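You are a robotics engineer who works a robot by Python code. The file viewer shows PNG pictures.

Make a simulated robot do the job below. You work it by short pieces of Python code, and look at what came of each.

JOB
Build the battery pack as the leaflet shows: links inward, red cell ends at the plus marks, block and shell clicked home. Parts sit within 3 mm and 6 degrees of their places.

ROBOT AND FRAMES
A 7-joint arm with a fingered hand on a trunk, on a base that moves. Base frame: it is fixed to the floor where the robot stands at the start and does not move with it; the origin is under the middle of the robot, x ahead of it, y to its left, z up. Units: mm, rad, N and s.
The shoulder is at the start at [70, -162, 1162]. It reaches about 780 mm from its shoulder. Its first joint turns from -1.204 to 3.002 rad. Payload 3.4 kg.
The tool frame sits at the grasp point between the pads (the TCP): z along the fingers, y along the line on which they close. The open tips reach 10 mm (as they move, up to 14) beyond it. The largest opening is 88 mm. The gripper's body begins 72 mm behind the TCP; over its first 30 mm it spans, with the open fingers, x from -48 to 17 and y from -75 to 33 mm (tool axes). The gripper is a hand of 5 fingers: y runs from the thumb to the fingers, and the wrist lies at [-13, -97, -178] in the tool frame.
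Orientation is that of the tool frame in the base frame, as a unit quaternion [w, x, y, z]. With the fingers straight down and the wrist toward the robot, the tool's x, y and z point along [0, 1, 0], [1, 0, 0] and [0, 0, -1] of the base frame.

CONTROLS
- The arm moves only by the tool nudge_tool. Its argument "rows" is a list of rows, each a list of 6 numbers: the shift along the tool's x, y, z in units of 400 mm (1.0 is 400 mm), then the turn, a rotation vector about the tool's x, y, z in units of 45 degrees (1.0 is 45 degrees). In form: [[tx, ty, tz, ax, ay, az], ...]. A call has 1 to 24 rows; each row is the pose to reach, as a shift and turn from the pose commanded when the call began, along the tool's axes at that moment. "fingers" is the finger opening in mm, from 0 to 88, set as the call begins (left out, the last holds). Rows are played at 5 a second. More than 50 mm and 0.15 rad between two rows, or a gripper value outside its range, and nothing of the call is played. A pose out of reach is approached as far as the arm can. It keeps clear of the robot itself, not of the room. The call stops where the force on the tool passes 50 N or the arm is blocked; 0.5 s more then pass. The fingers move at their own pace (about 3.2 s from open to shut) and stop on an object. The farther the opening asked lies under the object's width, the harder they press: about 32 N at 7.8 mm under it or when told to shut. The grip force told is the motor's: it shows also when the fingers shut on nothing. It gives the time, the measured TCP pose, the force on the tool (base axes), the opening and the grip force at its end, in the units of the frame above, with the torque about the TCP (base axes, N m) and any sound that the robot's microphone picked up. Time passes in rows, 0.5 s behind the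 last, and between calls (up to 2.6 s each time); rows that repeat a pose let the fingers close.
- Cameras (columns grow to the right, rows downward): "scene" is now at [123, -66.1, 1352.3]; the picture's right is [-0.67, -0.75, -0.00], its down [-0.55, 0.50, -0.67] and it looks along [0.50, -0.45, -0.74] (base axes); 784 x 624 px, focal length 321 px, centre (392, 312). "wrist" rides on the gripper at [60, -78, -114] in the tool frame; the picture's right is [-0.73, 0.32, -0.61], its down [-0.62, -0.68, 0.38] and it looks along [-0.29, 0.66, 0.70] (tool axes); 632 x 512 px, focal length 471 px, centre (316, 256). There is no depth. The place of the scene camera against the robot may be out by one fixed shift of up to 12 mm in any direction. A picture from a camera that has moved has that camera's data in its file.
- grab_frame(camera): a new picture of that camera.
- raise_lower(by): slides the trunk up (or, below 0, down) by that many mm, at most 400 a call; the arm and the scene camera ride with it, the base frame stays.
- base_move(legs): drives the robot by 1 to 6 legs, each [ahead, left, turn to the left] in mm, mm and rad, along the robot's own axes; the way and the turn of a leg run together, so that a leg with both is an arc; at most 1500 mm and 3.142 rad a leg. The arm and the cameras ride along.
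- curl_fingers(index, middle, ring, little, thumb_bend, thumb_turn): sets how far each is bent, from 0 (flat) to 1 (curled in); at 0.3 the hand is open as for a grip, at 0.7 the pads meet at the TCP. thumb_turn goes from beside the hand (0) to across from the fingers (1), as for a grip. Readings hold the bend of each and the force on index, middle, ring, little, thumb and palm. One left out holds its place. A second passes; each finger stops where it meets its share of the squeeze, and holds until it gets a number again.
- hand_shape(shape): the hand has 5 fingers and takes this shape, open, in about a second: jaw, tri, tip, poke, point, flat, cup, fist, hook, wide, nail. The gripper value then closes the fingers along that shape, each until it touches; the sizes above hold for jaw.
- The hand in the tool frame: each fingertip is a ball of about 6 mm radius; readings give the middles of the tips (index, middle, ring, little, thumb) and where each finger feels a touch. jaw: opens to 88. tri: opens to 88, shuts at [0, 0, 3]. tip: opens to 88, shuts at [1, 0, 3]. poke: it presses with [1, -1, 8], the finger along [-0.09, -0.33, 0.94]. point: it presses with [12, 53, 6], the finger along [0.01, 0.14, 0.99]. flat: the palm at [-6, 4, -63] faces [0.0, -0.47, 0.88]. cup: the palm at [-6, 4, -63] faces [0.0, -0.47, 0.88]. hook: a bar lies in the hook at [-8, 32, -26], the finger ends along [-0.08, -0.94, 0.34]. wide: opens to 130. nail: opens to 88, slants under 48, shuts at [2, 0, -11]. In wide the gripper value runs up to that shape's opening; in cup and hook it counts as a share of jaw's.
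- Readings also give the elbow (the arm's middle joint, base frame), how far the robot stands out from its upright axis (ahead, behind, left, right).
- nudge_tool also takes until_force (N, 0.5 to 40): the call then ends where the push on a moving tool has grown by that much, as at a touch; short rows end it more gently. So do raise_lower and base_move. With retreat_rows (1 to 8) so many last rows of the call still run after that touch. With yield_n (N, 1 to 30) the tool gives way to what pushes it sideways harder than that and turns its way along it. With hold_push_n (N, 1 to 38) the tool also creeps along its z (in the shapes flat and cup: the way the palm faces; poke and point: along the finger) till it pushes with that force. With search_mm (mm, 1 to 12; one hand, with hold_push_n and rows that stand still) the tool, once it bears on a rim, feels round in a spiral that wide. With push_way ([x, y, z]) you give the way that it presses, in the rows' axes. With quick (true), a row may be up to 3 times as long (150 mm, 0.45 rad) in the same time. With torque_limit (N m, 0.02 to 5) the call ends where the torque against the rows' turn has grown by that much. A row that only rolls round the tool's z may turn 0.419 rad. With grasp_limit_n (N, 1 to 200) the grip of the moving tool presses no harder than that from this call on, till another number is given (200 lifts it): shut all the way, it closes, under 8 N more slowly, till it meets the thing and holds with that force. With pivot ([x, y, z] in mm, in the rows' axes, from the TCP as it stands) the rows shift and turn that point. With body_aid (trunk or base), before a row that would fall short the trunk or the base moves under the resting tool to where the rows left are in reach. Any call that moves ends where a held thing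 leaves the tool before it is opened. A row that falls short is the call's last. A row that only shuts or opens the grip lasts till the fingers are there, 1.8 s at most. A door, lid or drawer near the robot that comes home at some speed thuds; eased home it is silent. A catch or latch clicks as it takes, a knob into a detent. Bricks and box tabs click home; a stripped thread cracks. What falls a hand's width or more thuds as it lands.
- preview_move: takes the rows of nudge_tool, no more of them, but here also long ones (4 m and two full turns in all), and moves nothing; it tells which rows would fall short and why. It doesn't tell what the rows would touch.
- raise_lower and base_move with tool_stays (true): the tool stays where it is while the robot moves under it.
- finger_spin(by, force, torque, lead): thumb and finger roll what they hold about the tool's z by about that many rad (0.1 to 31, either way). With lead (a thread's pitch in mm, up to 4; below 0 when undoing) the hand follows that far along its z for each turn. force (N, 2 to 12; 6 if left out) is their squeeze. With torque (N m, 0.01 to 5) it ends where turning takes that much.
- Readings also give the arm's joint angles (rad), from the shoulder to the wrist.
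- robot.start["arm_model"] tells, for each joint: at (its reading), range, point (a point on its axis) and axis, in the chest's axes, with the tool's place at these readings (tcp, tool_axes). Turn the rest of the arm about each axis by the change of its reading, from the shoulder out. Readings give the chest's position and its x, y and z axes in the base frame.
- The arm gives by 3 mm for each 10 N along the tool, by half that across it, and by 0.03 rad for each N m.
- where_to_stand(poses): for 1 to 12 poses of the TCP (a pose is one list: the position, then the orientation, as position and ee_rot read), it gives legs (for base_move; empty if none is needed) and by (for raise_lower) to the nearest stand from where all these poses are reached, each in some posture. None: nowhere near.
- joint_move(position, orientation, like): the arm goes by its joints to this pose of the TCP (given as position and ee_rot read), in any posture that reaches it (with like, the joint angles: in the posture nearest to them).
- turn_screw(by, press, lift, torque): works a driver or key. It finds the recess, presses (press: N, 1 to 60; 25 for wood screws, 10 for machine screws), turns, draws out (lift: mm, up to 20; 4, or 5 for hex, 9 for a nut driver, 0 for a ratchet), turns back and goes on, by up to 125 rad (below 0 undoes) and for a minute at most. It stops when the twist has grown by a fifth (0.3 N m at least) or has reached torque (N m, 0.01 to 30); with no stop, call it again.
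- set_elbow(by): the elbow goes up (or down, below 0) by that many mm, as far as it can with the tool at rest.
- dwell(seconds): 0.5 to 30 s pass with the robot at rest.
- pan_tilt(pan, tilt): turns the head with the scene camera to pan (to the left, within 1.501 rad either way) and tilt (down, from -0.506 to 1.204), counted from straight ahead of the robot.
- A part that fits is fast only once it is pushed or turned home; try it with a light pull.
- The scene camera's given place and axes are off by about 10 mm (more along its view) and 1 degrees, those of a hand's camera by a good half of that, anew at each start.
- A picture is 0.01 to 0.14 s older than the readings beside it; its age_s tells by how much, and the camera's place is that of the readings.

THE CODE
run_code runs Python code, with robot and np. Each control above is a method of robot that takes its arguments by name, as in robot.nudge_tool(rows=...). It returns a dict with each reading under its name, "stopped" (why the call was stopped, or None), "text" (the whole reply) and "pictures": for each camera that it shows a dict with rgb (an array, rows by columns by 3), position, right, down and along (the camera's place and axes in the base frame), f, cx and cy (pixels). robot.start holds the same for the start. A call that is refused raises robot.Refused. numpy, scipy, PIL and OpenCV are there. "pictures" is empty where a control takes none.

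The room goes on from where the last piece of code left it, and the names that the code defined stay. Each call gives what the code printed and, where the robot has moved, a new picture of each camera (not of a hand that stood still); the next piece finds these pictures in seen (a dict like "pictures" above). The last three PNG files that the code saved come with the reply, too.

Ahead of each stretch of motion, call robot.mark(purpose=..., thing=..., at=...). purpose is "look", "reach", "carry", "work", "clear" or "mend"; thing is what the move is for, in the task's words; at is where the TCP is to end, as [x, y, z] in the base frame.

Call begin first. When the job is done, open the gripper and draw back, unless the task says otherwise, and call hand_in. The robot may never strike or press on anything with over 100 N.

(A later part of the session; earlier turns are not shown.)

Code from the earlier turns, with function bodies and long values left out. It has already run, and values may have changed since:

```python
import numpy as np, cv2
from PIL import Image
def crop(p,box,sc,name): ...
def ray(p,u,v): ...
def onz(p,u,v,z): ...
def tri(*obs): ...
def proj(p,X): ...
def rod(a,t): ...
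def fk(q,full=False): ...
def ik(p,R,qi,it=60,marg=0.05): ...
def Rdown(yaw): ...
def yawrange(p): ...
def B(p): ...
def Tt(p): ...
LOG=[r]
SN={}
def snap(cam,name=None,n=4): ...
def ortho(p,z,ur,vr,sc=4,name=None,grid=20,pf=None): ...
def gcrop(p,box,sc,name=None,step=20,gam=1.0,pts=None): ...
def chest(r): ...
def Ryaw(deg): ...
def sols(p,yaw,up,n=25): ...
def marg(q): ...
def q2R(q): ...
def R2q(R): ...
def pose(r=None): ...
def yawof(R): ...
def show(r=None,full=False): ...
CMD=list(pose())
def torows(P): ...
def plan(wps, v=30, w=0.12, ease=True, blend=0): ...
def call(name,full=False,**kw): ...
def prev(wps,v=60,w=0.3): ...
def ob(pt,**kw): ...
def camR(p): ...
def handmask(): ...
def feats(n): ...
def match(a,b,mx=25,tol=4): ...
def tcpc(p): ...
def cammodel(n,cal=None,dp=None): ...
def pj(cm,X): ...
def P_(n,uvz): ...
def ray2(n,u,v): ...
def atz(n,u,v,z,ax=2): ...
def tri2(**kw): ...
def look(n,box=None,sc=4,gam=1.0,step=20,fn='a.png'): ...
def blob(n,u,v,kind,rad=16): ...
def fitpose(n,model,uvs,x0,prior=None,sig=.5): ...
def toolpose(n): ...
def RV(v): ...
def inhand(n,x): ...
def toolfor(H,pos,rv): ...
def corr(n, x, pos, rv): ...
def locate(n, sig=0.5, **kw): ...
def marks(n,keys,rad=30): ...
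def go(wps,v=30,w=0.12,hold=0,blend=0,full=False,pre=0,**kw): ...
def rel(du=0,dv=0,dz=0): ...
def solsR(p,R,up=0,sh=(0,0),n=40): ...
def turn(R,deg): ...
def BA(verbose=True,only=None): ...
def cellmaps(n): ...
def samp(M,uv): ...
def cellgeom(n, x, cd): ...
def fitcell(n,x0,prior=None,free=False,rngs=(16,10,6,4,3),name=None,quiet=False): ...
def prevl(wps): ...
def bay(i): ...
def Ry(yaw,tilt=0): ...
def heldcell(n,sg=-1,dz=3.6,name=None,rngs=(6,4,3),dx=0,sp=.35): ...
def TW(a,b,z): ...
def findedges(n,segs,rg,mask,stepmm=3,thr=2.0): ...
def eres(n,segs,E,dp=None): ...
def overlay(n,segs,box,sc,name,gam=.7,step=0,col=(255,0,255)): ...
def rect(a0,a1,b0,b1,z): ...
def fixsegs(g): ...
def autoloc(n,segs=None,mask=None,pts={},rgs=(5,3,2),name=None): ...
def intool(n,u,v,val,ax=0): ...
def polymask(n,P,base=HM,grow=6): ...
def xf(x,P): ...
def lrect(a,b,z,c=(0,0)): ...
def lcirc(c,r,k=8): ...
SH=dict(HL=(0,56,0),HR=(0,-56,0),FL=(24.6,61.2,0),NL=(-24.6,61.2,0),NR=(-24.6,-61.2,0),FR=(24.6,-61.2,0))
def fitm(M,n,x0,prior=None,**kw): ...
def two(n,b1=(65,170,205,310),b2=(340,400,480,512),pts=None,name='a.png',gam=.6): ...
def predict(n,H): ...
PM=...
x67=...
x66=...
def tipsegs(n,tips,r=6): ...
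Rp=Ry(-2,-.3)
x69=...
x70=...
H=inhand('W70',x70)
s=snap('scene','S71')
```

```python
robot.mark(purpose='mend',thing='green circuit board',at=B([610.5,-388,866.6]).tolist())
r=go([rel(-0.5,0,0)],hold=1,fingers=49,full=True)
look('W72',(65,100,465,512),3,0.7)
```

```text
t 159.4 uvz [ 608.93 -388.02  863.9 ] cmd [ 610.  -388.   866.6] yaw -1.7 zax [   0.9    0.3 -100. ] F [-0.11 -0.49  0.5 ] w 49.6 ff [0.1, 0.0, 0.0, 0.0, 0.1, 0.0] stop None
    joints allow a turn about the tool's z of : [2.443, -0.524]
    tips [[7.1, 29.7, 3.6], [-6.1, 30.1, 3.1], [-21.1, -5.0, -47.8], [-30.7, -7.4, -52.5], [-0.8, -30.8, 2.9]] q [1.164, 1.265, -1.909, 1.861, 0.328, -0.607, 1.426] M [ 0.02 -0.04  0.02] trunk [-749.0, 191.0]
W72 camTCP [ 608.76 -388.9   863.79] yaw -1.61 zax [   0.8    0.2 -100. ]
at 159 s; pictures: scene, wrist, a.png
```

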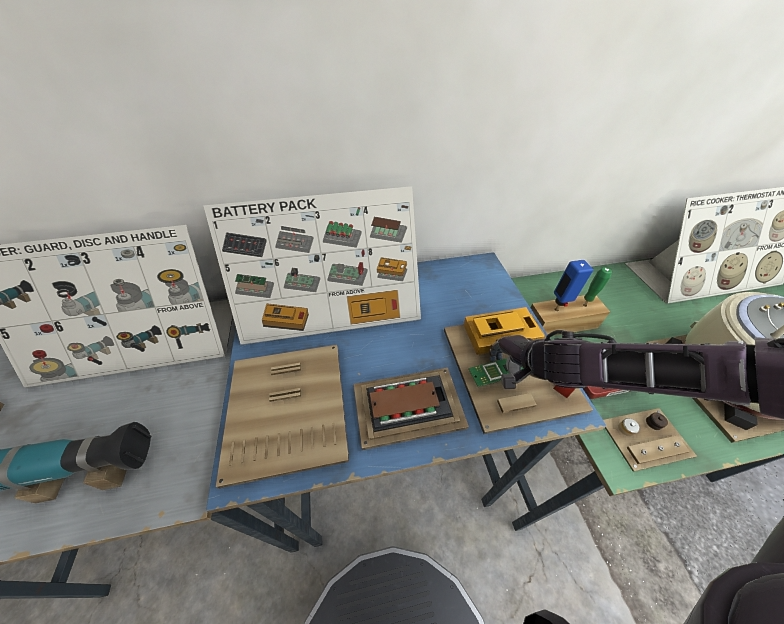

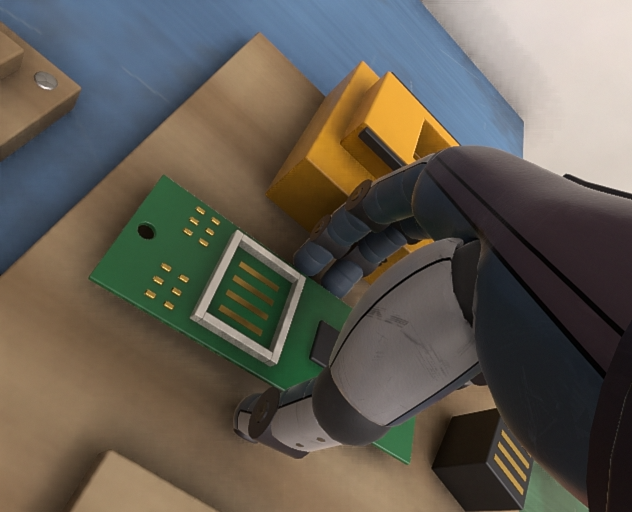

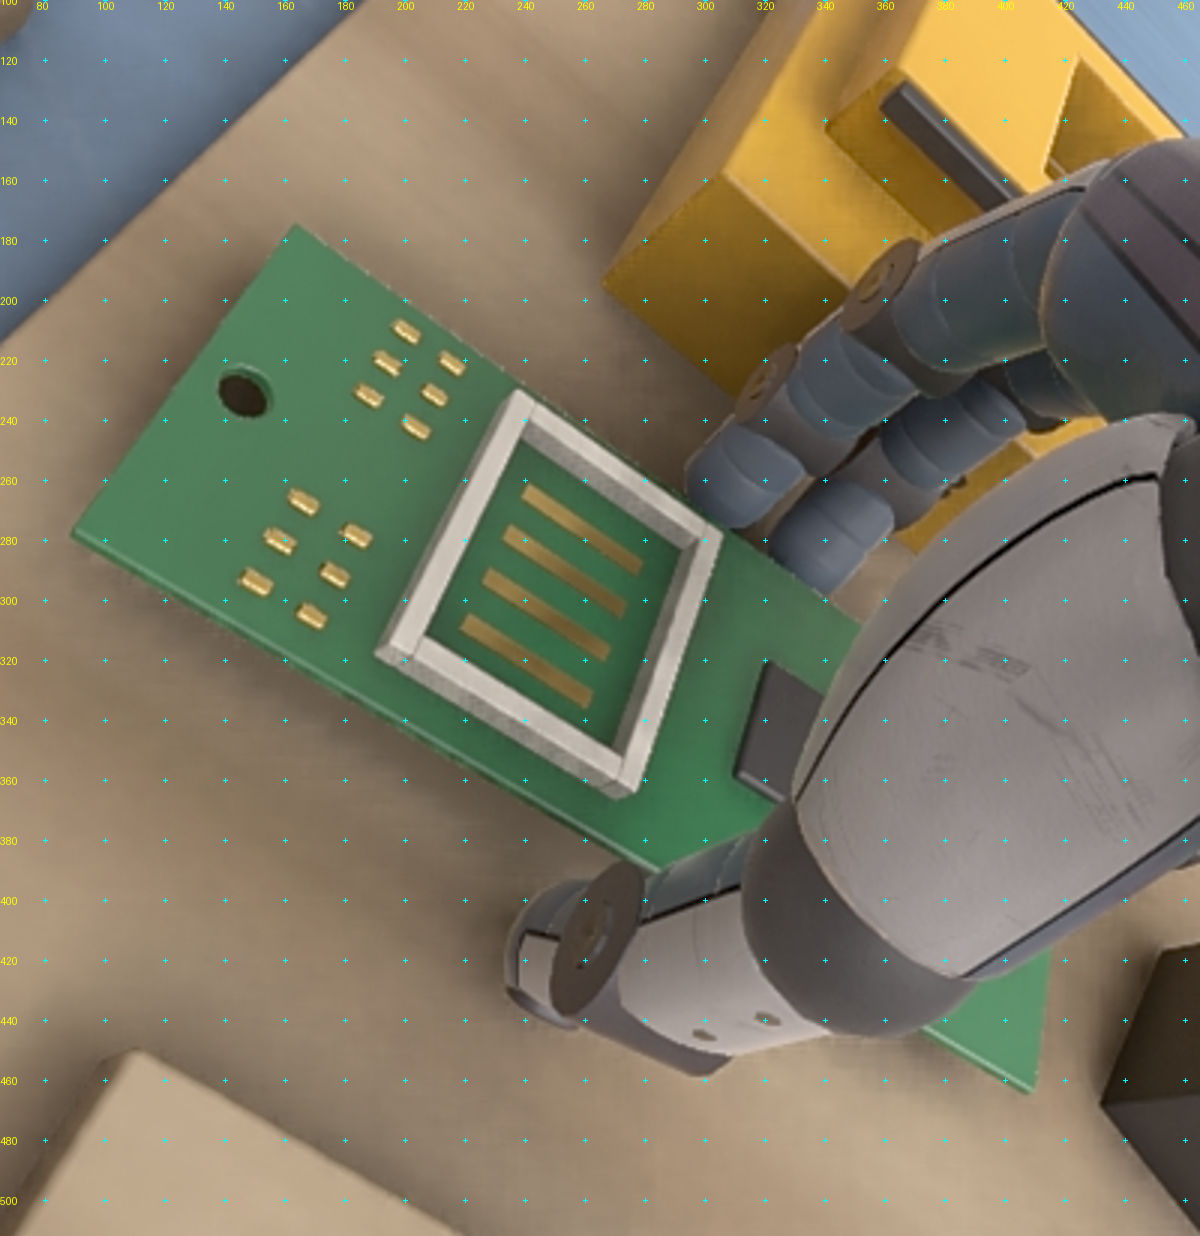

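```python
locate('W72',fixscrewFR=(45.3,80.5),shellNLb=(265,194.7),shellNLt=(305.3,157.5))
x72=fitm(PM,'W72',[612,-389,864.4,0,0,0],HL=(147,230.2), FL=(163.3,174), NL=(89.5,276.5), NR=(410,463.5), sFL=(237.3,229.3), sFR=(305.7,278), sNR=(277,363.5))
H=inhand('W72',x72);print(H)
gcrop(SN['W72'],(0,40,200,200),5,'a.png',20,0.7)
print(robot.start['text'][:3000])
```

```text
locate W72 [0.7  0.09 0.47] [ 0.04 -0.02  0.02] res [ 0.   0.1 -0.4 -0.4  0.4  0.2] TCP [ 609.46 -388.81  864.25]
fit [ 609.53 -385.61  864.78    0.16    0.47    4.05] sd [0.16 0.07 0.21 0.26 0.4  0.14] res [-0.4 -0.1  0.2  0.3 -0.2 -0.1 -0.3 -0.1  0.1  0.1  0.4  0.2  0.4 -0.2]
(array([ 3.2 , -0.02, -0.52]), array([[ 0.1 ,  1.  ,  0.  ],
       [ 1.  , -0.1 ,  0.02],
       [ 0.02, -0.  , -1.  ]]))
clock: 0.0
position: [395.0, 7.5, 1160.9]
ee_rot: [-0.001, 0.708, 0.706, 0.0]
ft_force: [0.5, 0.1, 0.4]
moment: [0.0, -0.02, 0.01]
grip_width: 87.7
finger_force: 0.1
shape: jaw
bend: [0.3, 0.3, 0.3, 0.3, 0.3, 0.97]
finger forces: [0.1, 0.1, 0.0, 0.0, 0.0, 0.0]
fingertips: [[5.0, 48.8, 1.6], [-9.1, 49.5, 2.8], [-22.9, 50.5, 0.0], [-35.7, 47.9, -15.7], [0.1, -49.8, 0.6]]
joint angles: [2.384, 0.424, -1.737, 2.126, 1.649, -1.41, 1.686]
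elbow: [275.8, -263.5, 1370.5]
trunk travel left (down, up): [-648.0, 292.0]
robot x, y, heading: [0.5, 2.6, 0.001]
stands out: [460.0, 261.0, 261.0, 324.0]
chest position: [1.5, -1.9, 1162.1]
chest axes: [[1.0, 0.0, -0.0005], [0.0, 1.0, 0.0011], [0.0005, -0.0011, 1.0]]
head pan, tilt: [-0.73, 0.838]
at 159 s; pictures: a.png
```

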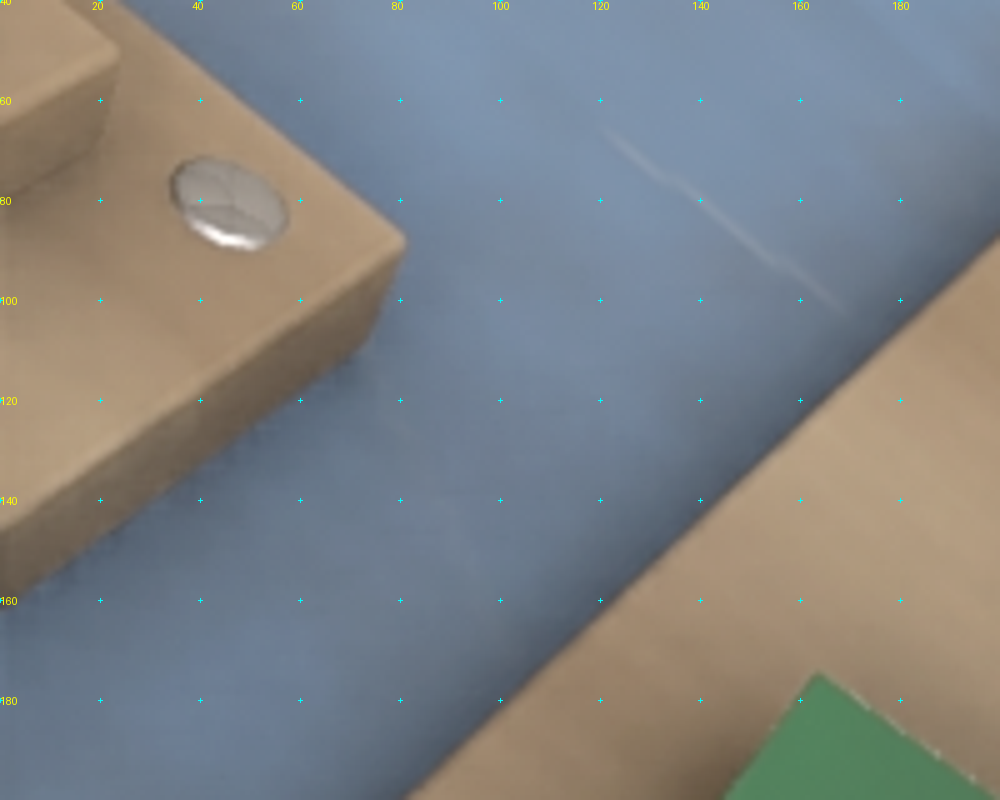

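```python
import re
G=globals()
for k,v in list(G.items()):
    if re.match(r'^(x\d+|H\w*|xs\w*)$',k):
        try:
            if isinstance(v,tuple): print(k,v[0].round(2),v[1][:,0].round(3))
            else: print(k,np.round(v,2))
        except Exception as e: pass
print(SH)
for i in range(50,69):
    r=LOG[i];print(i,r['clock'],Tt(np.array(r['position'])).round(1),r['grip_width'],r['finger forces'],r['ft_force'],r.get('touch'))
```

```text
H [ 3.2  -0.02 -0.52] [0.1  0.99 0.02]
HM [[0 0 0 ... 0 0 0]
 [0 0 0 ... 0 0 0]
 [0 0 0 ... 0 0 0]
 ...
 [0 0 0 ... 1 1 1]
 [0 0 0 ... 1 1 1]
 [0 0 0 ... 1 1 1]]
x67 [ 609.71 -388.88  864.84    0.09    0.58   -1.74]
x68 [ 610.13 -388.48  864.89    0.24    0.46   -3.08]
x66 [ 613.12 -389.12  864.25   -0.1     0.31   -0.91]
x69 [ 609.68 -387.98  864.35    0.35    0.56   -3.  ]
x70 [ 617.09 -386.22  876.49   -2.53  -37.65    4.78]
x72 [ 609.53 -385.61  864.78    0.16    0.47    4.05]
{'HL': (0, 56, 0), 'HR': (0, -56, 0), 'FL': (24.6, 61.2, 0), 'NL': (-24.6, 61.2, 0), 'NR': (-24.6, -61.2, 0), 'FR': (24.6, -61.2, 0)}
50 99.3 [562.2  90.2 864.3] 14.4 [6.0, 7.7, 0.0, 0.1, 12.6, 0.1] [0.0, 0.6, 1.9] [[6.8, 10.5, 3.7], [-8.0, 9.9, 3.7], None, None, [-0.3, -8.6, 2.7]]
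51 100.6 [562.3  90.2 894.4] 13.8 [5.7, 6.5, 0.0, 0.1, 11.8, 0.0] [0.4, -0.1, -0.8] [[7.7, 9.1, 3.1], [-8.1, 10.5, 4.3], None, None, [0.0, -8.2, 2.8]]
52 103.6 [ 592.1 -218.2  898.9] 13.8 [5.2, 7.1, 0.0, 0.0, 12.0, 0.0] [0.5, -0.5, -0.7] [[7.5, 9.9, 3.3], [-7.4, 10.1, 2.7], None, None, [-0.1, -8.5, 3.0]]
53 105.2 [ 589.3 -218.2  883.3] 13.9 [5.5, 7.3, 0.1, 0.0, 12.4, 0.1] [-0.4, -0.4, 0.9] [[8.0, 9.4, 3.1], [-6.9, 9.9, 2.2], None, None, [0.2, -8.8, 3.0]]
54 105.9 [ 589.9 -219.3  882.7] 13.9 [5.2, 7.1, 0.1, 0.0, 13.2, 0.1] [-0.2, -1.4, 0.5] [[6.9, 8.9, 3.6], [-7.1, 10.0, 3.2], None, None, [0.2, -9.0, 4.7]]
55 106.7 [ 588.9 -219.1  883.7] 21.5 [0.1, 0.0, 0.0, 0.0, 0.0, 0.1] [-0.2, -0.1, -0.2] None
56 109.9 [568.9 129.7 889.8] 28.4 [0.0, 0.0, 0.0, 0.0, 0.0, 0.0] [1.0, -0.5, 0.7] None
57 111.2 [568.3 132.4 866.9] 28.4 [0.0, 0.0, 0.0, 0.1, 0.1, 0.0] [-0.6, -0.4, 0.4] None
58 113.0 [568.2 132.9 866.9] 12.8 [7.6, 7.7, 0.0, 0.1, 14.1, 0.1] [1.4, 0.1, 1.2] [[7.4, 8.7, 4.2], [-6.7, 8.1, 4.0], None, None, [-0.1, -9.8, 2.6]]
59 114.2 [569.2 130.8 894.7] 12.3 [6.9, 7.5, 0.0, 0.0, 14.4, 0.0] [-1.0, -0.5, 0.1] [[8.4, 7.8, 4.2], [-7.3, 8.3, 4.5], None, None, [-0.4, -9.8, 2.9]]
60 116.8 [ 596.8 -131.   898. ] 12.2 [7.1, 7.2, 0.0, 0.0, 14.4, 0.0] [0.9, -0.5, -0.2] [[7.5, 7.1, 3.6], [-7.0, 7.3, 4.1], None, None, [1.5, -9.9, 2.3]]
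61 118.7 [ 596.2 -129.7  883.5] 12.2 [7.3, 7.0, 0.1, 0.0, 14.7, 0.0] [-0.7, 0.6, -0.3] [[7.8, 7.5, 4.1], [-6.4, 7.1, 4.2], None, None, [1.0, -10.1, 3.4]]
62 119.3 [ 597.6 -131.6  884.2] 16.9 [0.0, 0.0, 0.0, 0.0, 0.1, 0.1] [0.5, 0.3, -0.3] None
63 121.0 [ 589.4 -150.   951.6] 57.2 [0.1, 0.0, 0.0, 0.0, 0.0, 0.1] [-0.2, 0.3, 0.4] None
64 124.3 [ 549.2 -404.7  960.2] 57.4 [0.0, 0.0, 0.0, 0.1, 0.0, 0.0] [0.1, 0.0, 0.2] None
65 125.6 [ 543.7 -393.4  899.6] 57.4 [0.1, 0.0, 0.0, 0.0, 0.0, 0.0] [-0.1, 0.8, -0.1] None
66 127.4 [ 544.4 -392.9  867.1] 57.4 [0.0, 0.0, 0.0, 0.1, 0.0, 0.0] [0.7, 0.3, -0.4] None
67 129.6 [ 546.1 -392.6  867.2] 45.5 [3.0, 3.5, 0.0, 0.0, 6.6, 0.0] [0.4, -0.4, 1.1] [[6.7, 24.1, 4.5], [-7.6, 23.4, 3.1], None, None, [0.0, -26.0, 3.9]]
68 131.0 [ 546.8 -394.   893.6] 38.2 [3.2, 4.3, 0.1, 0.1, 8.1, 0.0] [0.0, -0.1, -0.8] [[6.7, 22.1, 3.2], [-6.9, 21.4, 2.8], None, None, [-4.5, -29.0, 9.2]]
at 159 s; pictures: none, as the robot has not moved
```

```python
im=Image.new('RGB',(1500,1000))
for i,n in enumerate(['W57','W58','W59','W60','W61','W62']):
    im.paste(gcrop(SN[n],(0,100,500,512),1,None,50,0.7),(500*(i%3),500*(i//3)))
    print(n,toolpose(n)[0])
im.save('a.png')
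```

```text
W57 [ 546.95 -393.16  866.43]
W58 [ 545.11 -392.61  869.22]
W59 [ 546.54 -393.8   893.93]
W60 [ 581.15 -177.89  902.16]
W61 [ 584.74 -177.16  895.56]
W62 [ 585.05 -176.34  888.7 ]
at 159 s; pictures: a.png
```

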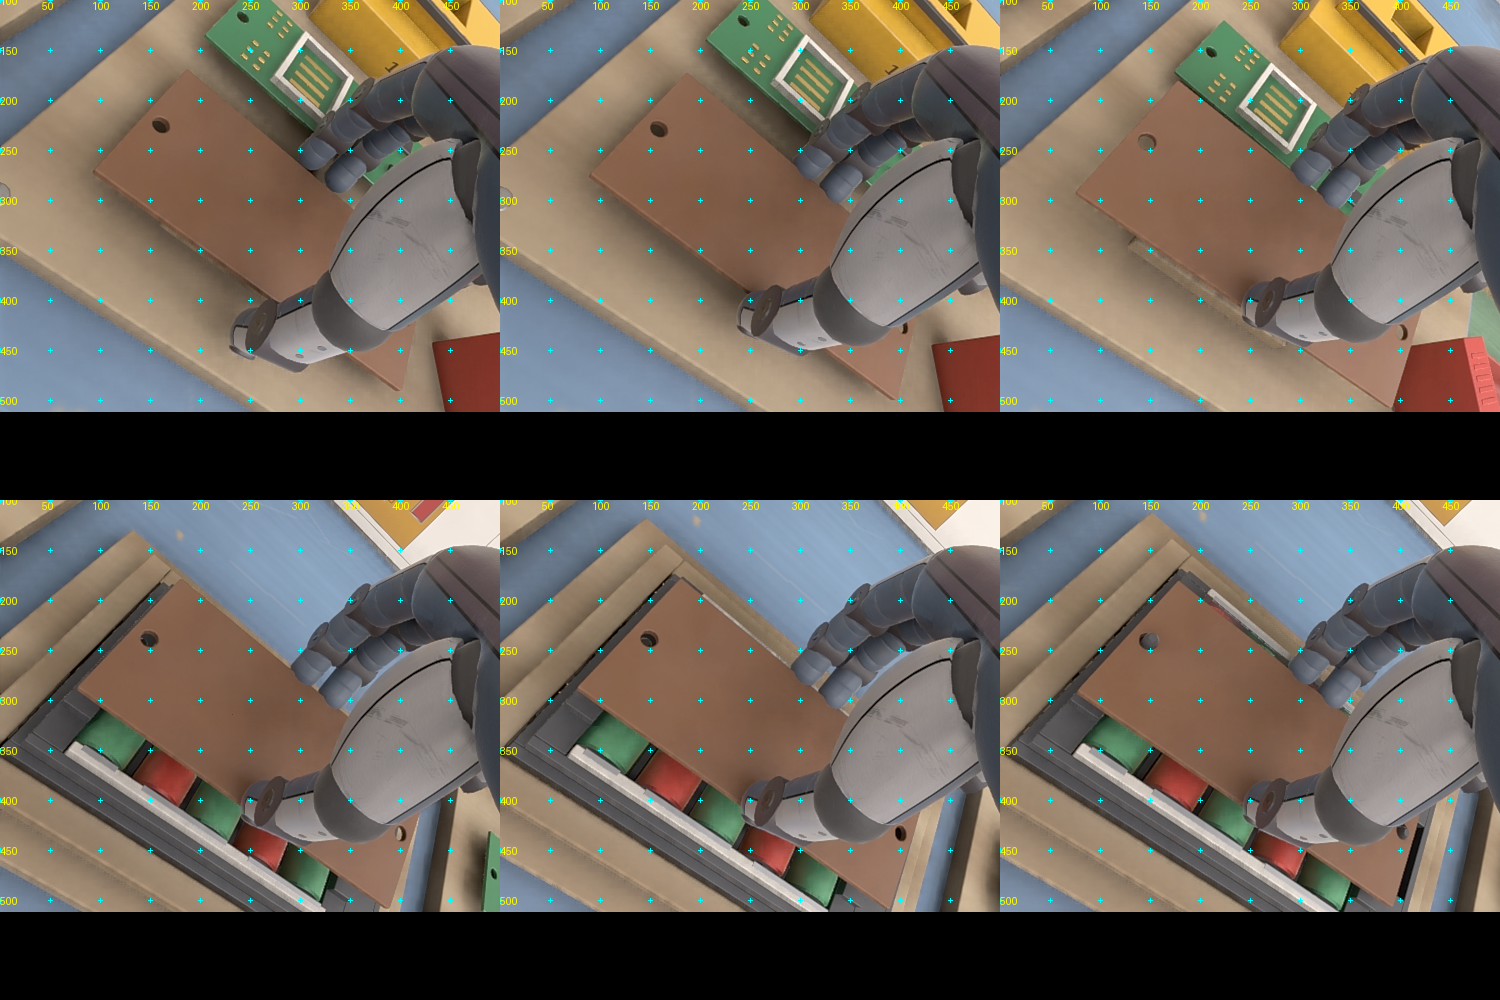

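```python
two('W58',(65,160,205,300),name='a.png');two('W61',name='b.png')
```

```text
at 159 s; pictures: a.png, b.png
```

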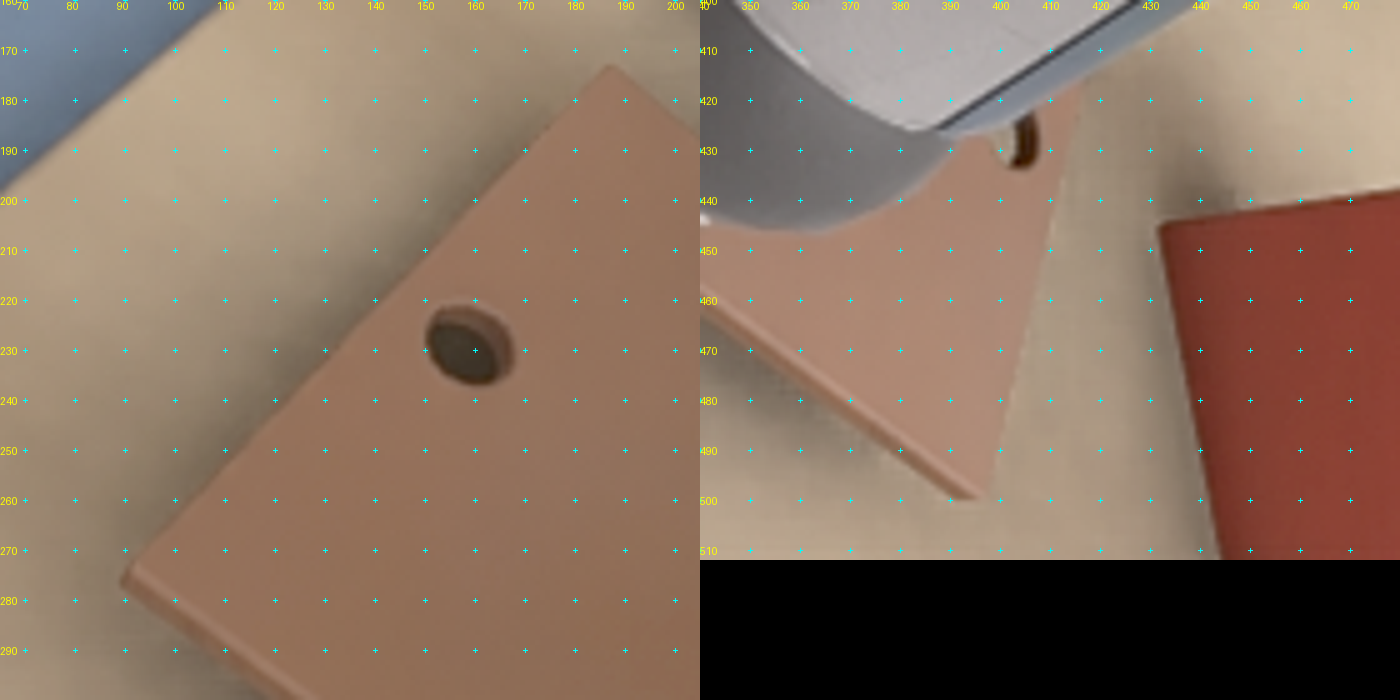

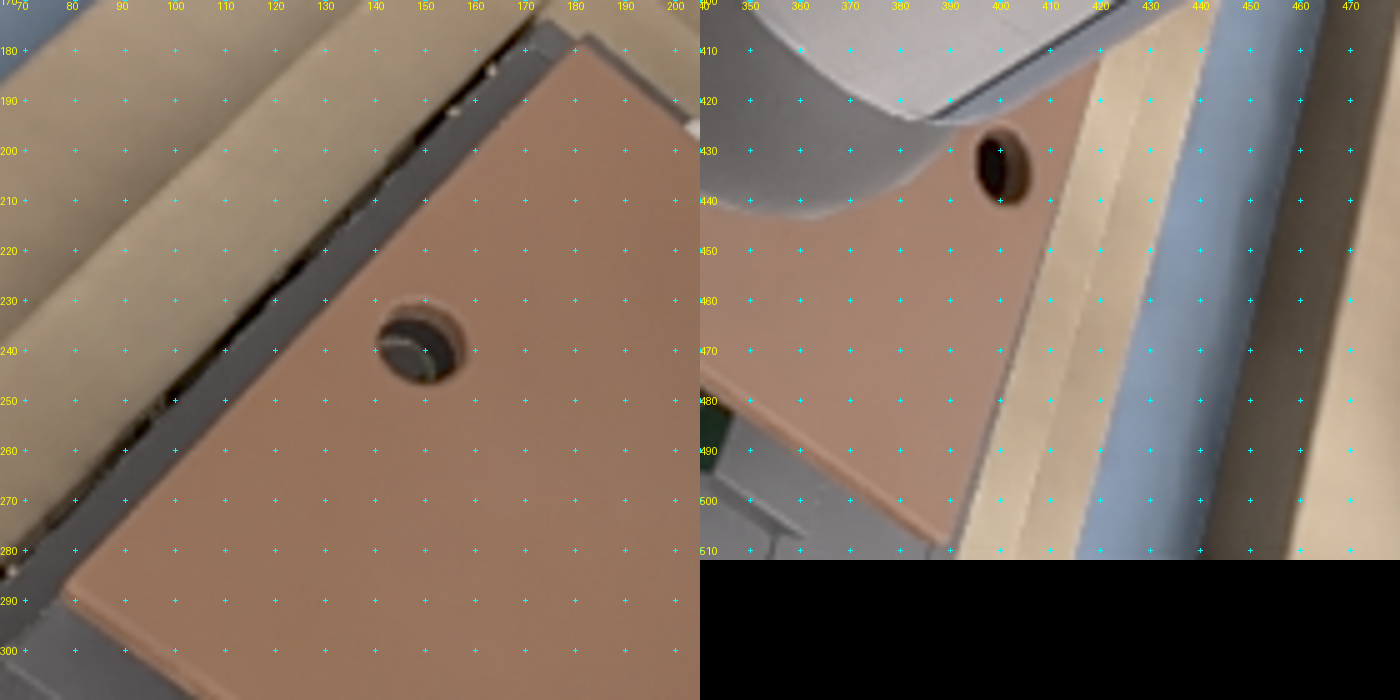

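```python
for n,kw in(('W58',dict(HL=(159,228.3),FL=(187.3,172.3),NL=(91.3,273.5),NR=(397,499.5))),('W61',dict(HL=(149.3,238.3),FL=(180.7,178),NL=(78,286.5),NR=(390,509),HR=(400.5,433)))):
    x=fitm(SH,n,np.r_[toolpose(n)[0],0,0,0],**kw);H=inhand(n,x)
    print(n,[(H[0]+H[1]@[a,0,0]).round(2) for a in(-24.6,24.6)])
for n,x in(('W66',x66),('W67',x67),('W69',x69),('W72',x72)):
    H=inhand(n,x);print(n,[(H[0]+H[1]@[a,0,0]).round(2) for a in(-21.6,21.6)])
print(atz('W58',91.3,273.5,865.3),atz('W58',89,277,865.3-2.5),atz('W58',89,277,865.3-3))
```

```text
fit [ 543.3  -391.97  867.61    0.3    -1.     -0.97] sd [0.28 0.08 0.3  0.6  0.75 0.27] res [-0.2  0.1  0.1 -0.1  0.1 -0.   0.   0. ]
W58 [array([  0.99, -26.41,   1.99]), array([ 0.27, 22.78,  1.22])]
fit [ 579.54 -176.1   893.     -0.08   -0.4    -0.67] sd [0.18 0.09 0.32 0.48 0.65 0.19] res [-0.4 -0.5  0.1  0.1  0.3  0.2  0.  -0.2  0.   0.3]
W61 [array([  1.41, -29.39,   5.62]), array([ 0.63, 19.54,  0.52])]
W66 [array([  0.45, -20.78,   1.73]), array([-0.42, 22.4 ,  2.74])]
W67 [array([  0.98, -23.38,   1.48]), array([-0.25, 19.78,  2.81])]
W69 [array([  1.28, -21.95,  -0.55]), array([ 0.24, 21.23,  0.26])]
W72 [array([  1.07, -21.51,  -0.88]), array([ 5.33, 21.47, -0.15])]
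[ 520.79 -330.24  865.3 ] [ 520.77 -330.31  862.8 ] [ 521.01 -330.29  862.3 ]
at 159 s; pictures: none, as the robot has not moved
```

```python
robot.mark(purpose='mend',thing='green circuit board',at=B([609.5,-385,900]).tolist())
r=go([((610.6,-387.6,874),Ry(1,0)),((608,-385.5,901),Ry(4,0))],v=14)
r=call('hand_shape',shape='nail',full=True)
r=go([rel(0,0,0)],fingers=48,full=True)
look('W73',(65,100,465,512),3,0.7)
```

```text
t 160.6 uvz [ 606.65 -383.56  901.  ] cmd [ 608.  -385.5  901. ] yaw 4.3 zax [   0.2    0.3 -100. ] F [0.19 0.3  0.1 ] w 49.4 ff [0.0, 0.0, 0.1, 0.0, 0.1, 0.1] stop None
    joints allow a turn about the tool's z of : [2.269, -0.175]
t 161.5 uvz [ 606.15 -383.67  901.4 ] cmd [ 608.  -385.5  901. ] yaw 4.3 zax [   0.3    0.1 -100. ] F [ 0.01  0.22 -0.3 ] w 82.9 ff [0.0, 0.0, 0.0, 0.0, 0.0, 0.0] stop None
    tips [[1.5, 48.8, 1.1], [-7.9, -3.0, -37.9], [-21.4, -6.2, -47.4], [-30.7, -7.4, -52.5], [0.2, -49.4, 0.5]] q [1.292, 1.337, -1.943, 1.936, 0.522, -0.583, 1.168] M [-0.01 -0.   -0.03] trunk [-749.0, 191.0]
t 162.7 uvz [ 606.28 -383.73  901.3 ] cmd [ 608.  -385.5  901. ] yaw 4.3 zax [   0.3    0.1 -100. ] F [0.52 0.56 1.  ] w 48.4 ff [0.1, 0.0, 0.0, 0.0, 0.1, 0.1] stop None
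    mean force : [-0.11, -0.03, 0.07]
    joints allow a turn about the tool's z of : [2.269, -0.175]
    tips [[0.2, 30.5, -10.4], [-8.4, -2.2, -40.1], [-21.4, -6.7, -46.0], [-31.2, -7.3, -51.9], [1.6, -29.9, -11.4]] q [1.292, 1.337, -1.943, 1.936, 0.522, -0.583, 1.168] M [-0.02  0.05  0.  ] trunk [-749.0, 191.0]
W73 camTCP [ 606.68 -387.24  900.1 ] yaw 4.16 zax [   0.2   -0.  -100. ]
at 163 s; pictures: scene, wrist, a.png
```

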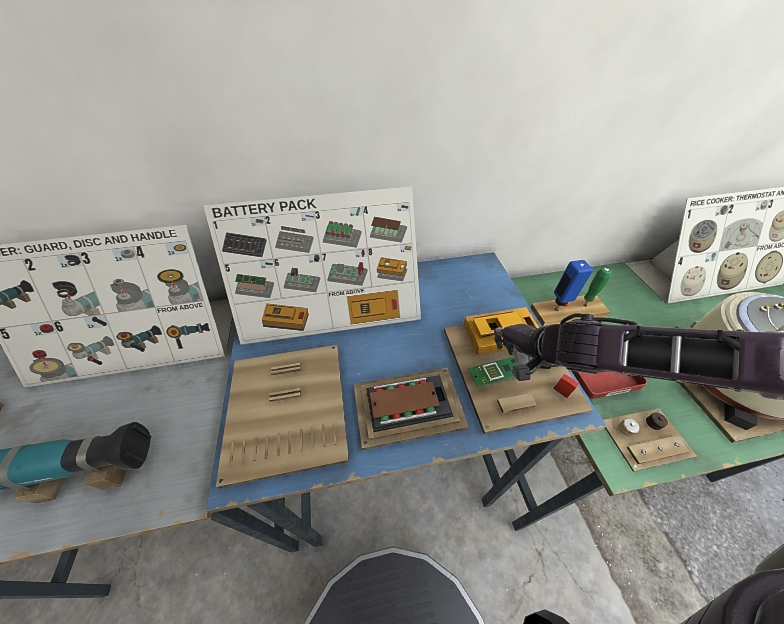

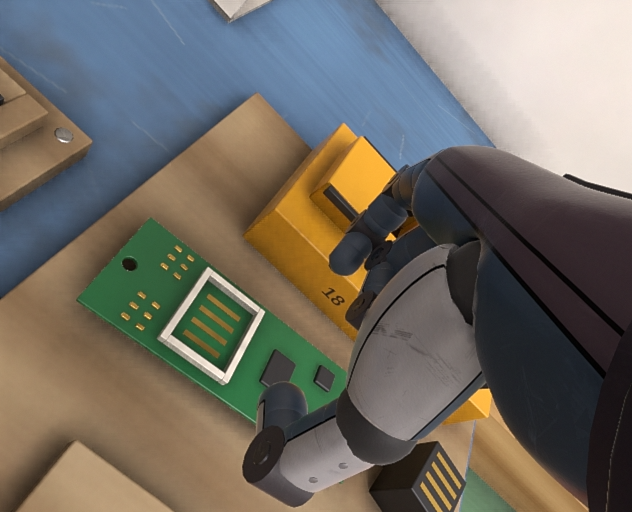

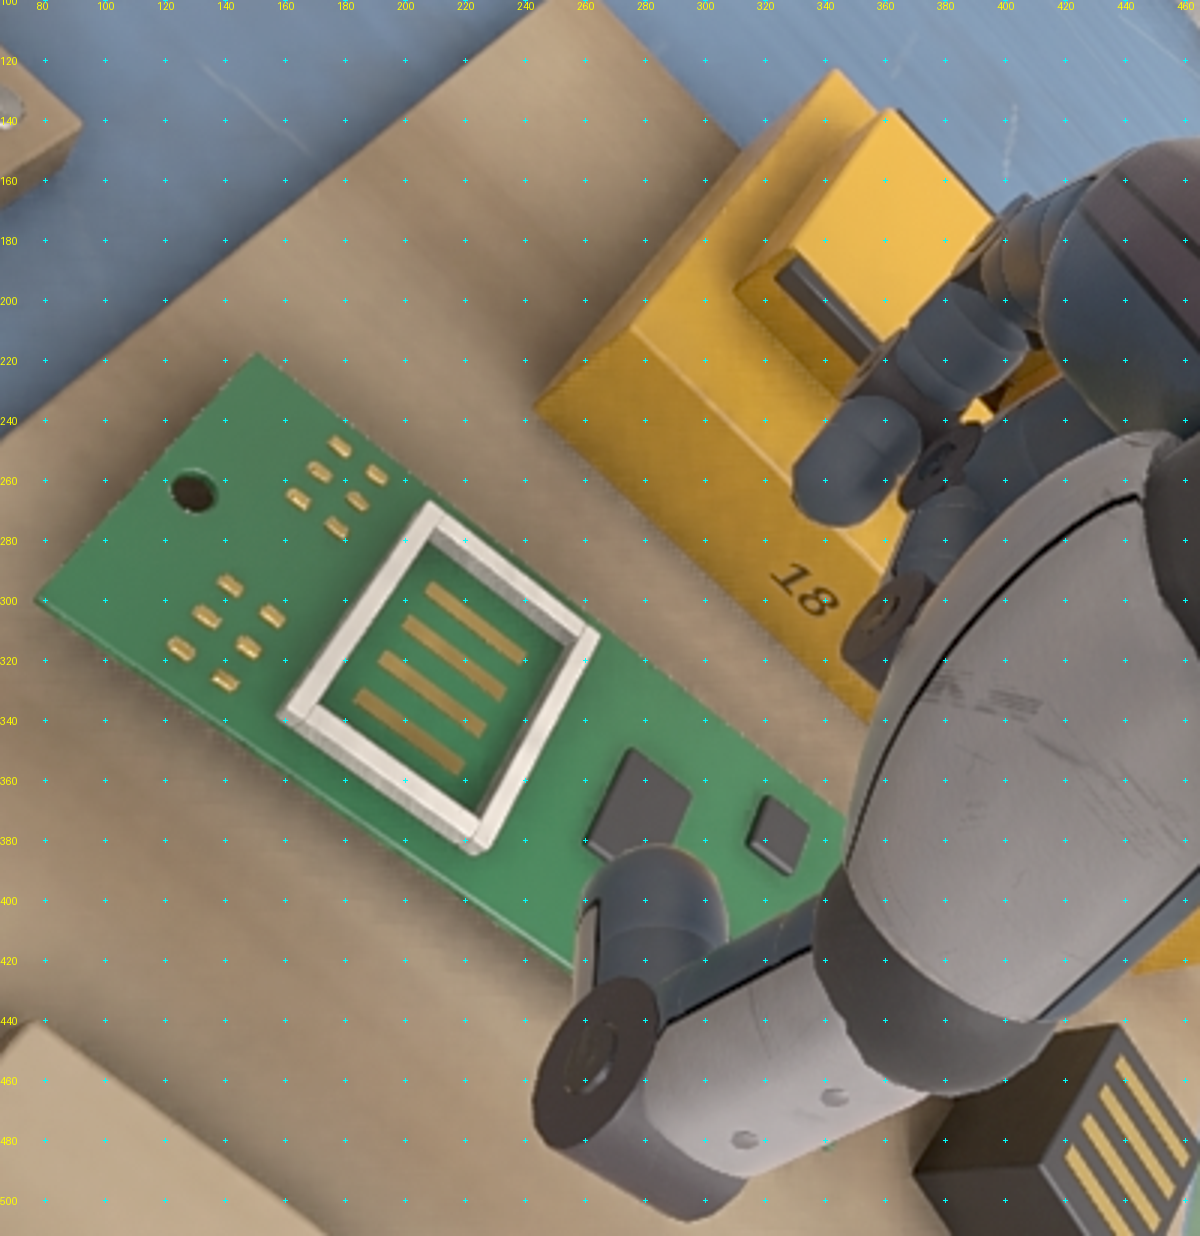

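```python
locate('W73',fixscrewFR=(64,135),shellNLb=(242.5,235.7),shellNLt=(275,208.3))
x73=fitm(PM,'W73',x72,prior=lambda x:np.r_[(x[2]-864.5)/.3,x[3:5]/.3],HL=(129.7,263.2), FL=(150.5,217.3), NL=(77,298.7), sFL=(208,266.5), sFR=(265,311.3), sNR=(228.3,382))
print(intool('W73',366,229,1),intool('W73',405,188,3))
p,R=toolpose('W73');print(p,Tt(CMD[0])-p)
tg=x73[:3]+RV([0,0,x73[5]])@[0,-3.5,0]
off=np.array([.6,.9,0]);print(tg)
Rp=Ry(x73[5]-.2,-.8)
```

```text
locate W73 [ 0.29  1.3  -0.08] [ 0.06 -0.01  0.02] res [ 0.  -0.  -0.2 -0.3  0.1  0.2] TCP [ 606.97 -385.94  900.02]
fit [ 609.64 -385.54  864.48   -0.05    0.19    4.13] sd [0.19 0.08 0.25 0.26 0.26 0.18] res [-0.   0.1  0.1 -0.2  0.1  0.3  0.1 -0.2  0.2 -0.1 -0.4  0.1]
[  1.    41.05 -19.33] [  3.    48.6  -38.56]
[ 606.97 -385.94  900.02] [1.03 0.44 0.98]
[ 609.89 -389.03  864.48]
at 163 s; pictures: none, as the robot has not moved
```

```python
robot.mark(purpose='reach',thing='green circuit board',at=B([610.5,-388.2,860]).tolist())
r=go([((610.5,-388.2,867),Rp)],v=14,fingers=38)
look('W74',(65,100,465,512),3,0.7)
```

```text
t 163.9 uvz [ 609.38 -388.04  865.6 ] cmd [ 610.5 -388.2  867. ] yaw 4.2 zax [   1.1   -0.2 -100. ] F [0.85 0.05 0.7 ] w 37.9 ff [0.0, 0.1, 0.0, 0.0, 0.0, 0.0] stop None
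    joints allow a turn about the tool's z of : [2.443, -0.349]
W74 camTCP [ 610.82 -389.57  865.83] yaw 4.20 zax [   1.1   -0.3 -100. ]
at 164 s; pictures: scene, wrist, a.png
```

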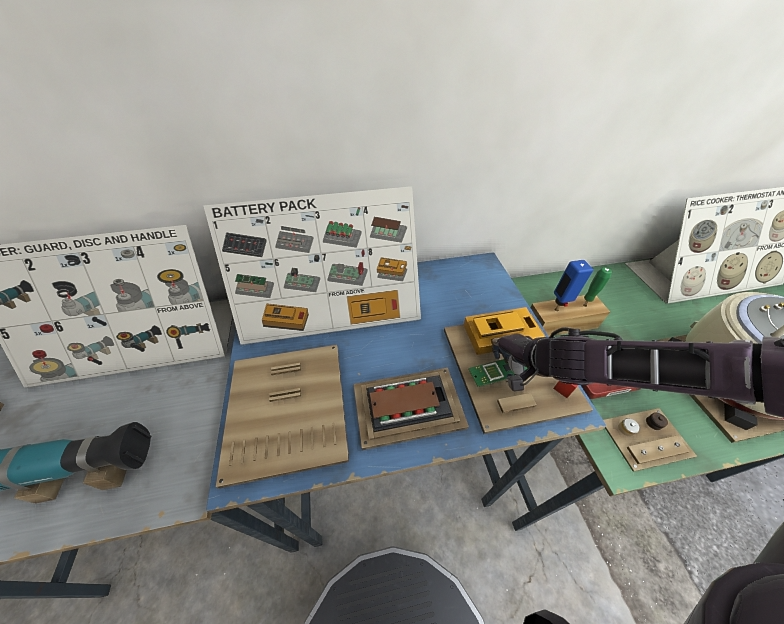

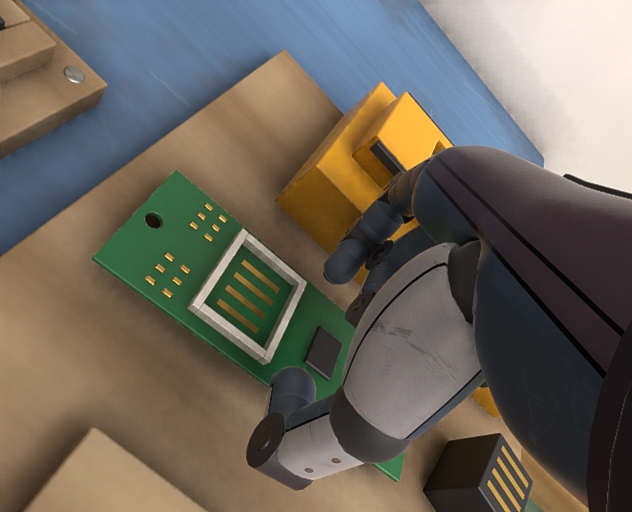

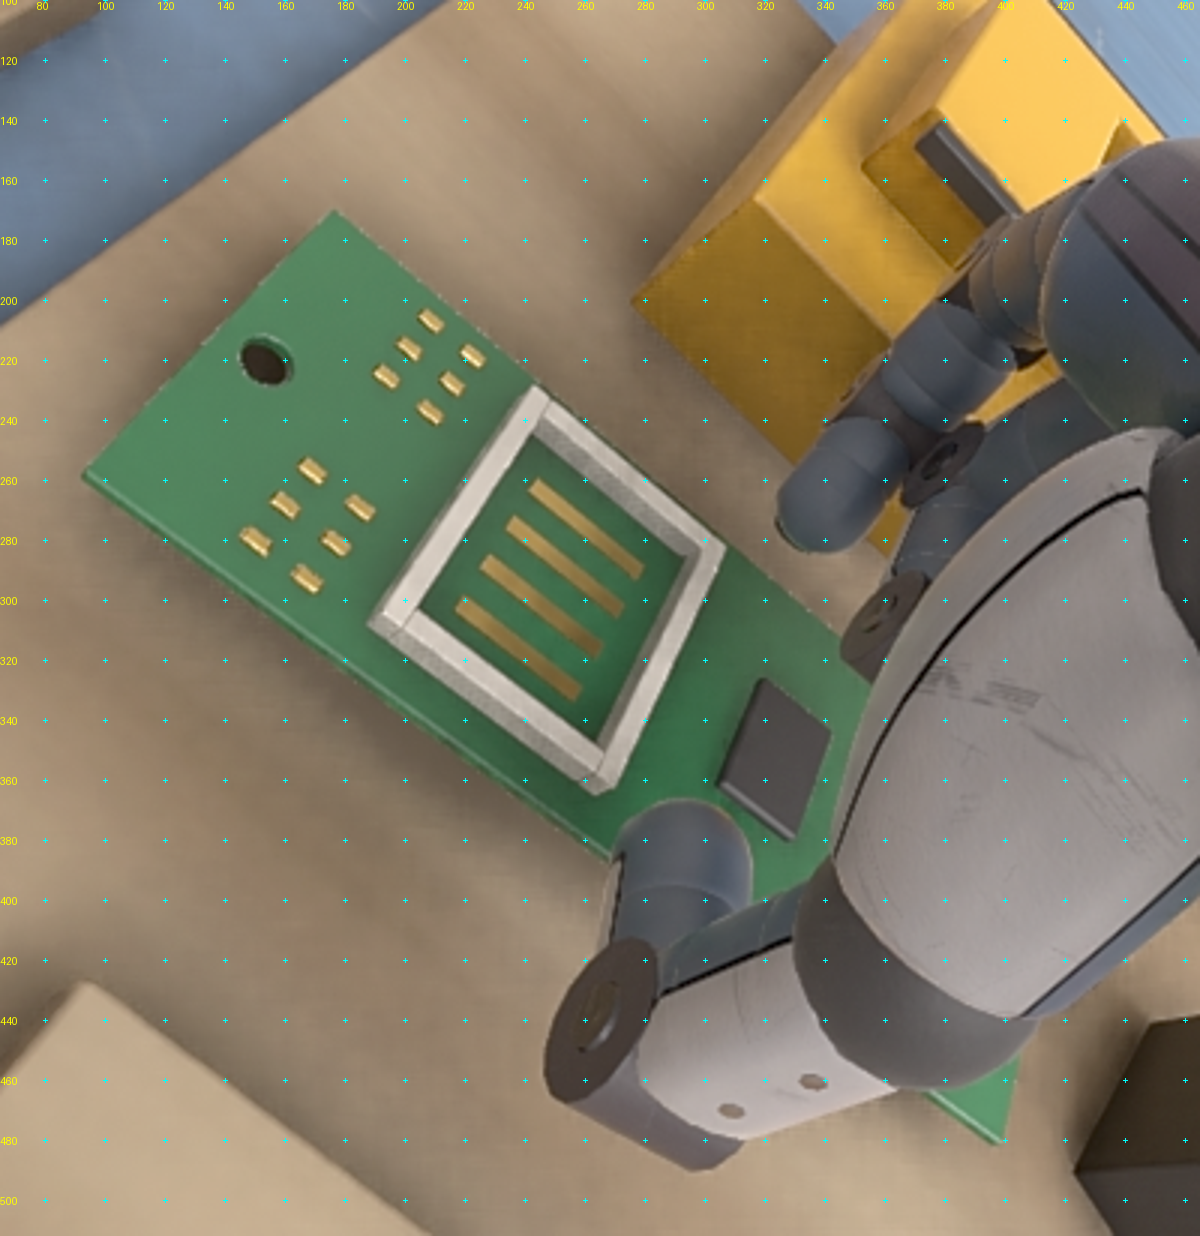

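```python
x74=fitm(PM,'W74',x72,prior=lambda x:np.r_[x[3:5]/.3],HL=(153.5,219.7), FL=(176.3,169.7), NL=(92.7,257.3), NR=(399,480.3), sFL=(242.7,227.7), sFR=(307,282.3), sNR=(269.3,361.7))
H=inhand('W74',x74);print(H[0],[(H[0]+H[1]@[a,0,0]).round(2) for a in(-21.6,21.6)]);print(LOG[-1]['fingertips'])
overlay('W74',tipsegs('W74',[LOG[-1]['fingertips'][i] for i in(0,4)]),(230,210,420,470),5,'a.png',step=20,gam=.5)
```

```text
fit [ 610.01 -386.21  865.09   -0.17   -0.04    3.92] sd [0.14 0.06 0.19 0.19 0.23 0.13] res [-0.   0.1 -0.2 -0.2 -0.1 -0.1 -0.3 -0.   0.1  0.4  0.2  0.   0.3 -0.2]
[ 3.42 -0.57  0.71] [array([  3.52, -22.17,   0.48]), array([ 3.31, 21.03,  0.94])]
[[1.2, 24.6, -10.8], [-6.8, -3.1, -38.6], [-21.4, -6.7, -46.0], [-31.2, -7.3, -51.9], [0.2, -24.8, -11.6]]
at 164 s; pictures: a.png
```

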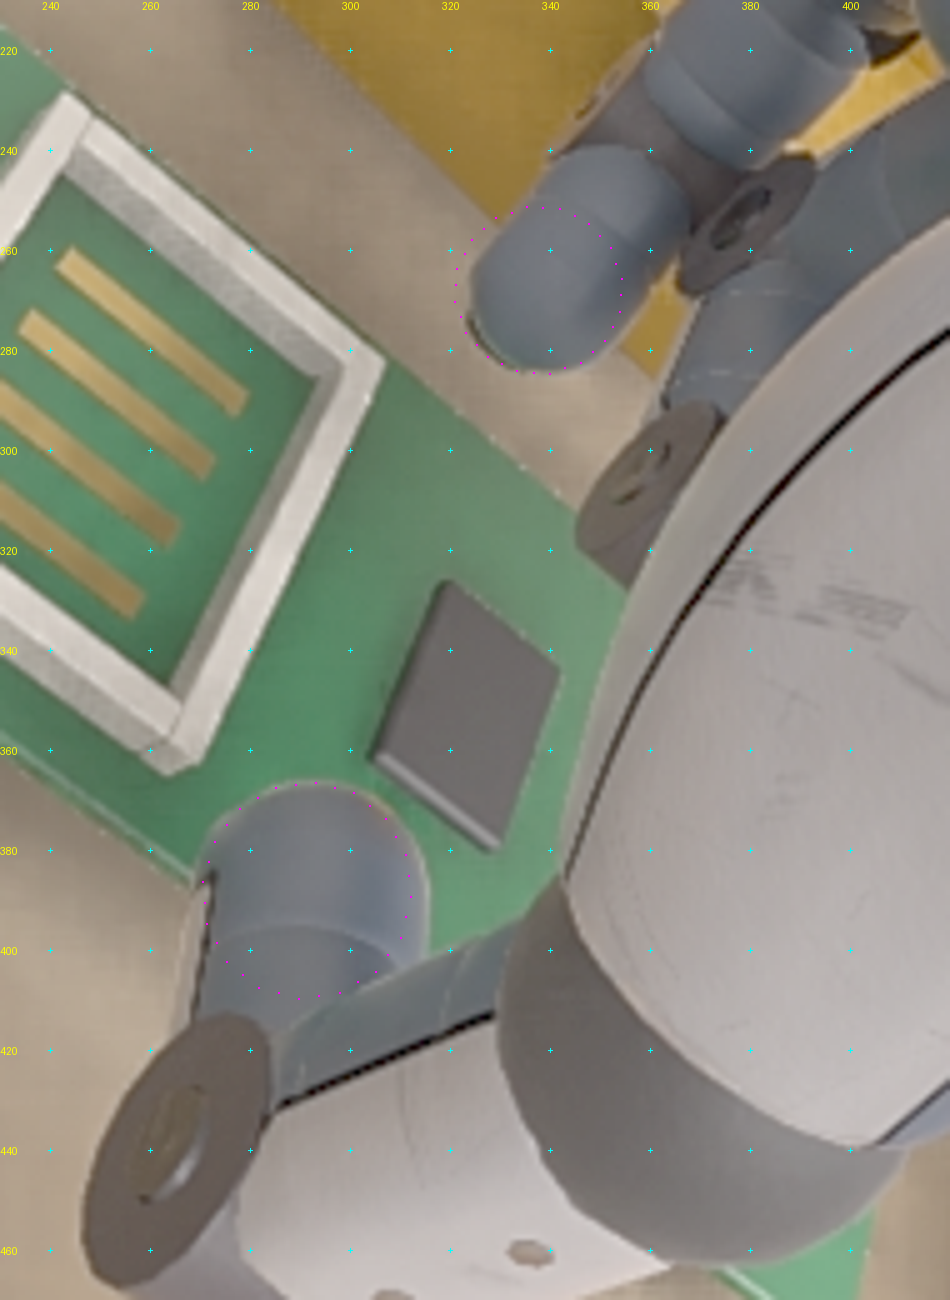

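```python
r=go([rel(-.4,0,-7.7)],v=3,fingers=41,until_force=3,full=True)
look('W75')
r=go([rel(0,0,0)],hold=4,fingers=22,grasp_limit_n=5,full=True)
look('W76',(65,100,465,512),3,0.7)
```

```text
t 165.3 uvz [ 608.56 -387.42  855.9 ] cmd [ 610.1 -388.2  859.3] yaw 4.2 zax [   1.1   -0.2 -100. ] F [ 0.1  -0.72 -0.1 ] w 42.7 ff [0.0, 0.0, 0.0, 0.1, 0.1, 0.0] stop None
    joints allow a turn about the tool's z of : [2.443, -0.524]
    tips [[1.0, 26.8, -11.6], [-6.8, -3.1, -38.6], [-21.4, -6.7, -46.0], [-31.2, -7.3, -51.9], [0.0, -26.8, -12.1]] q [1.143, 1.26, -1.902, 1.813, 0.346, -0.508, 1.318] M [ 0.01 -0.04 -0.02] trunk [-749.0, 191.0]
W75 camTCP [ 609.42 -389.85  857.19] yaw 4.26 zax [   1.1   -0.3 -100. ]
t 166.8 uvz [ 608.48 -387.24  856.2 ] cmd [ 610.1 -388.2  859.3] yaw 4.2 zax [   1.1   -0.2 -100. ] F [-0.17  0.14  1.1 ] w 38.1 ff [4.3, 0.0, 0.0, 0.0, 4.3, 0.0] stop None
    mean force : [-0.03, 0.01, 1.0]
    touch : [[-3.0, 22.1, -5.2], None, None, None, [-1.4, -21.5, -5.3]]
    joints allow a turn about the tool's z of : [2.443, -0.524]
    tips [[0.5, 25.2, -9.9], [-7.4, -1.8, -47.3], [-20.8, -5.8, -52.9], [-31.0, -6.0, -57.0], [0.8, -25.9, -11.4]] q [1.143, 1.262, -1.902, 1.813, 0.347, -0.508, 1.316] M [-0.01 -0.03 -0.01] trunk [-749.0, 191.0]
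W76 camTCP [ 609.3  -389.67  857.47] yaw 4.25 zax [   1.1   -0.3 -100. ]
at 167 s; pictures: scene, wrist, a.png
```

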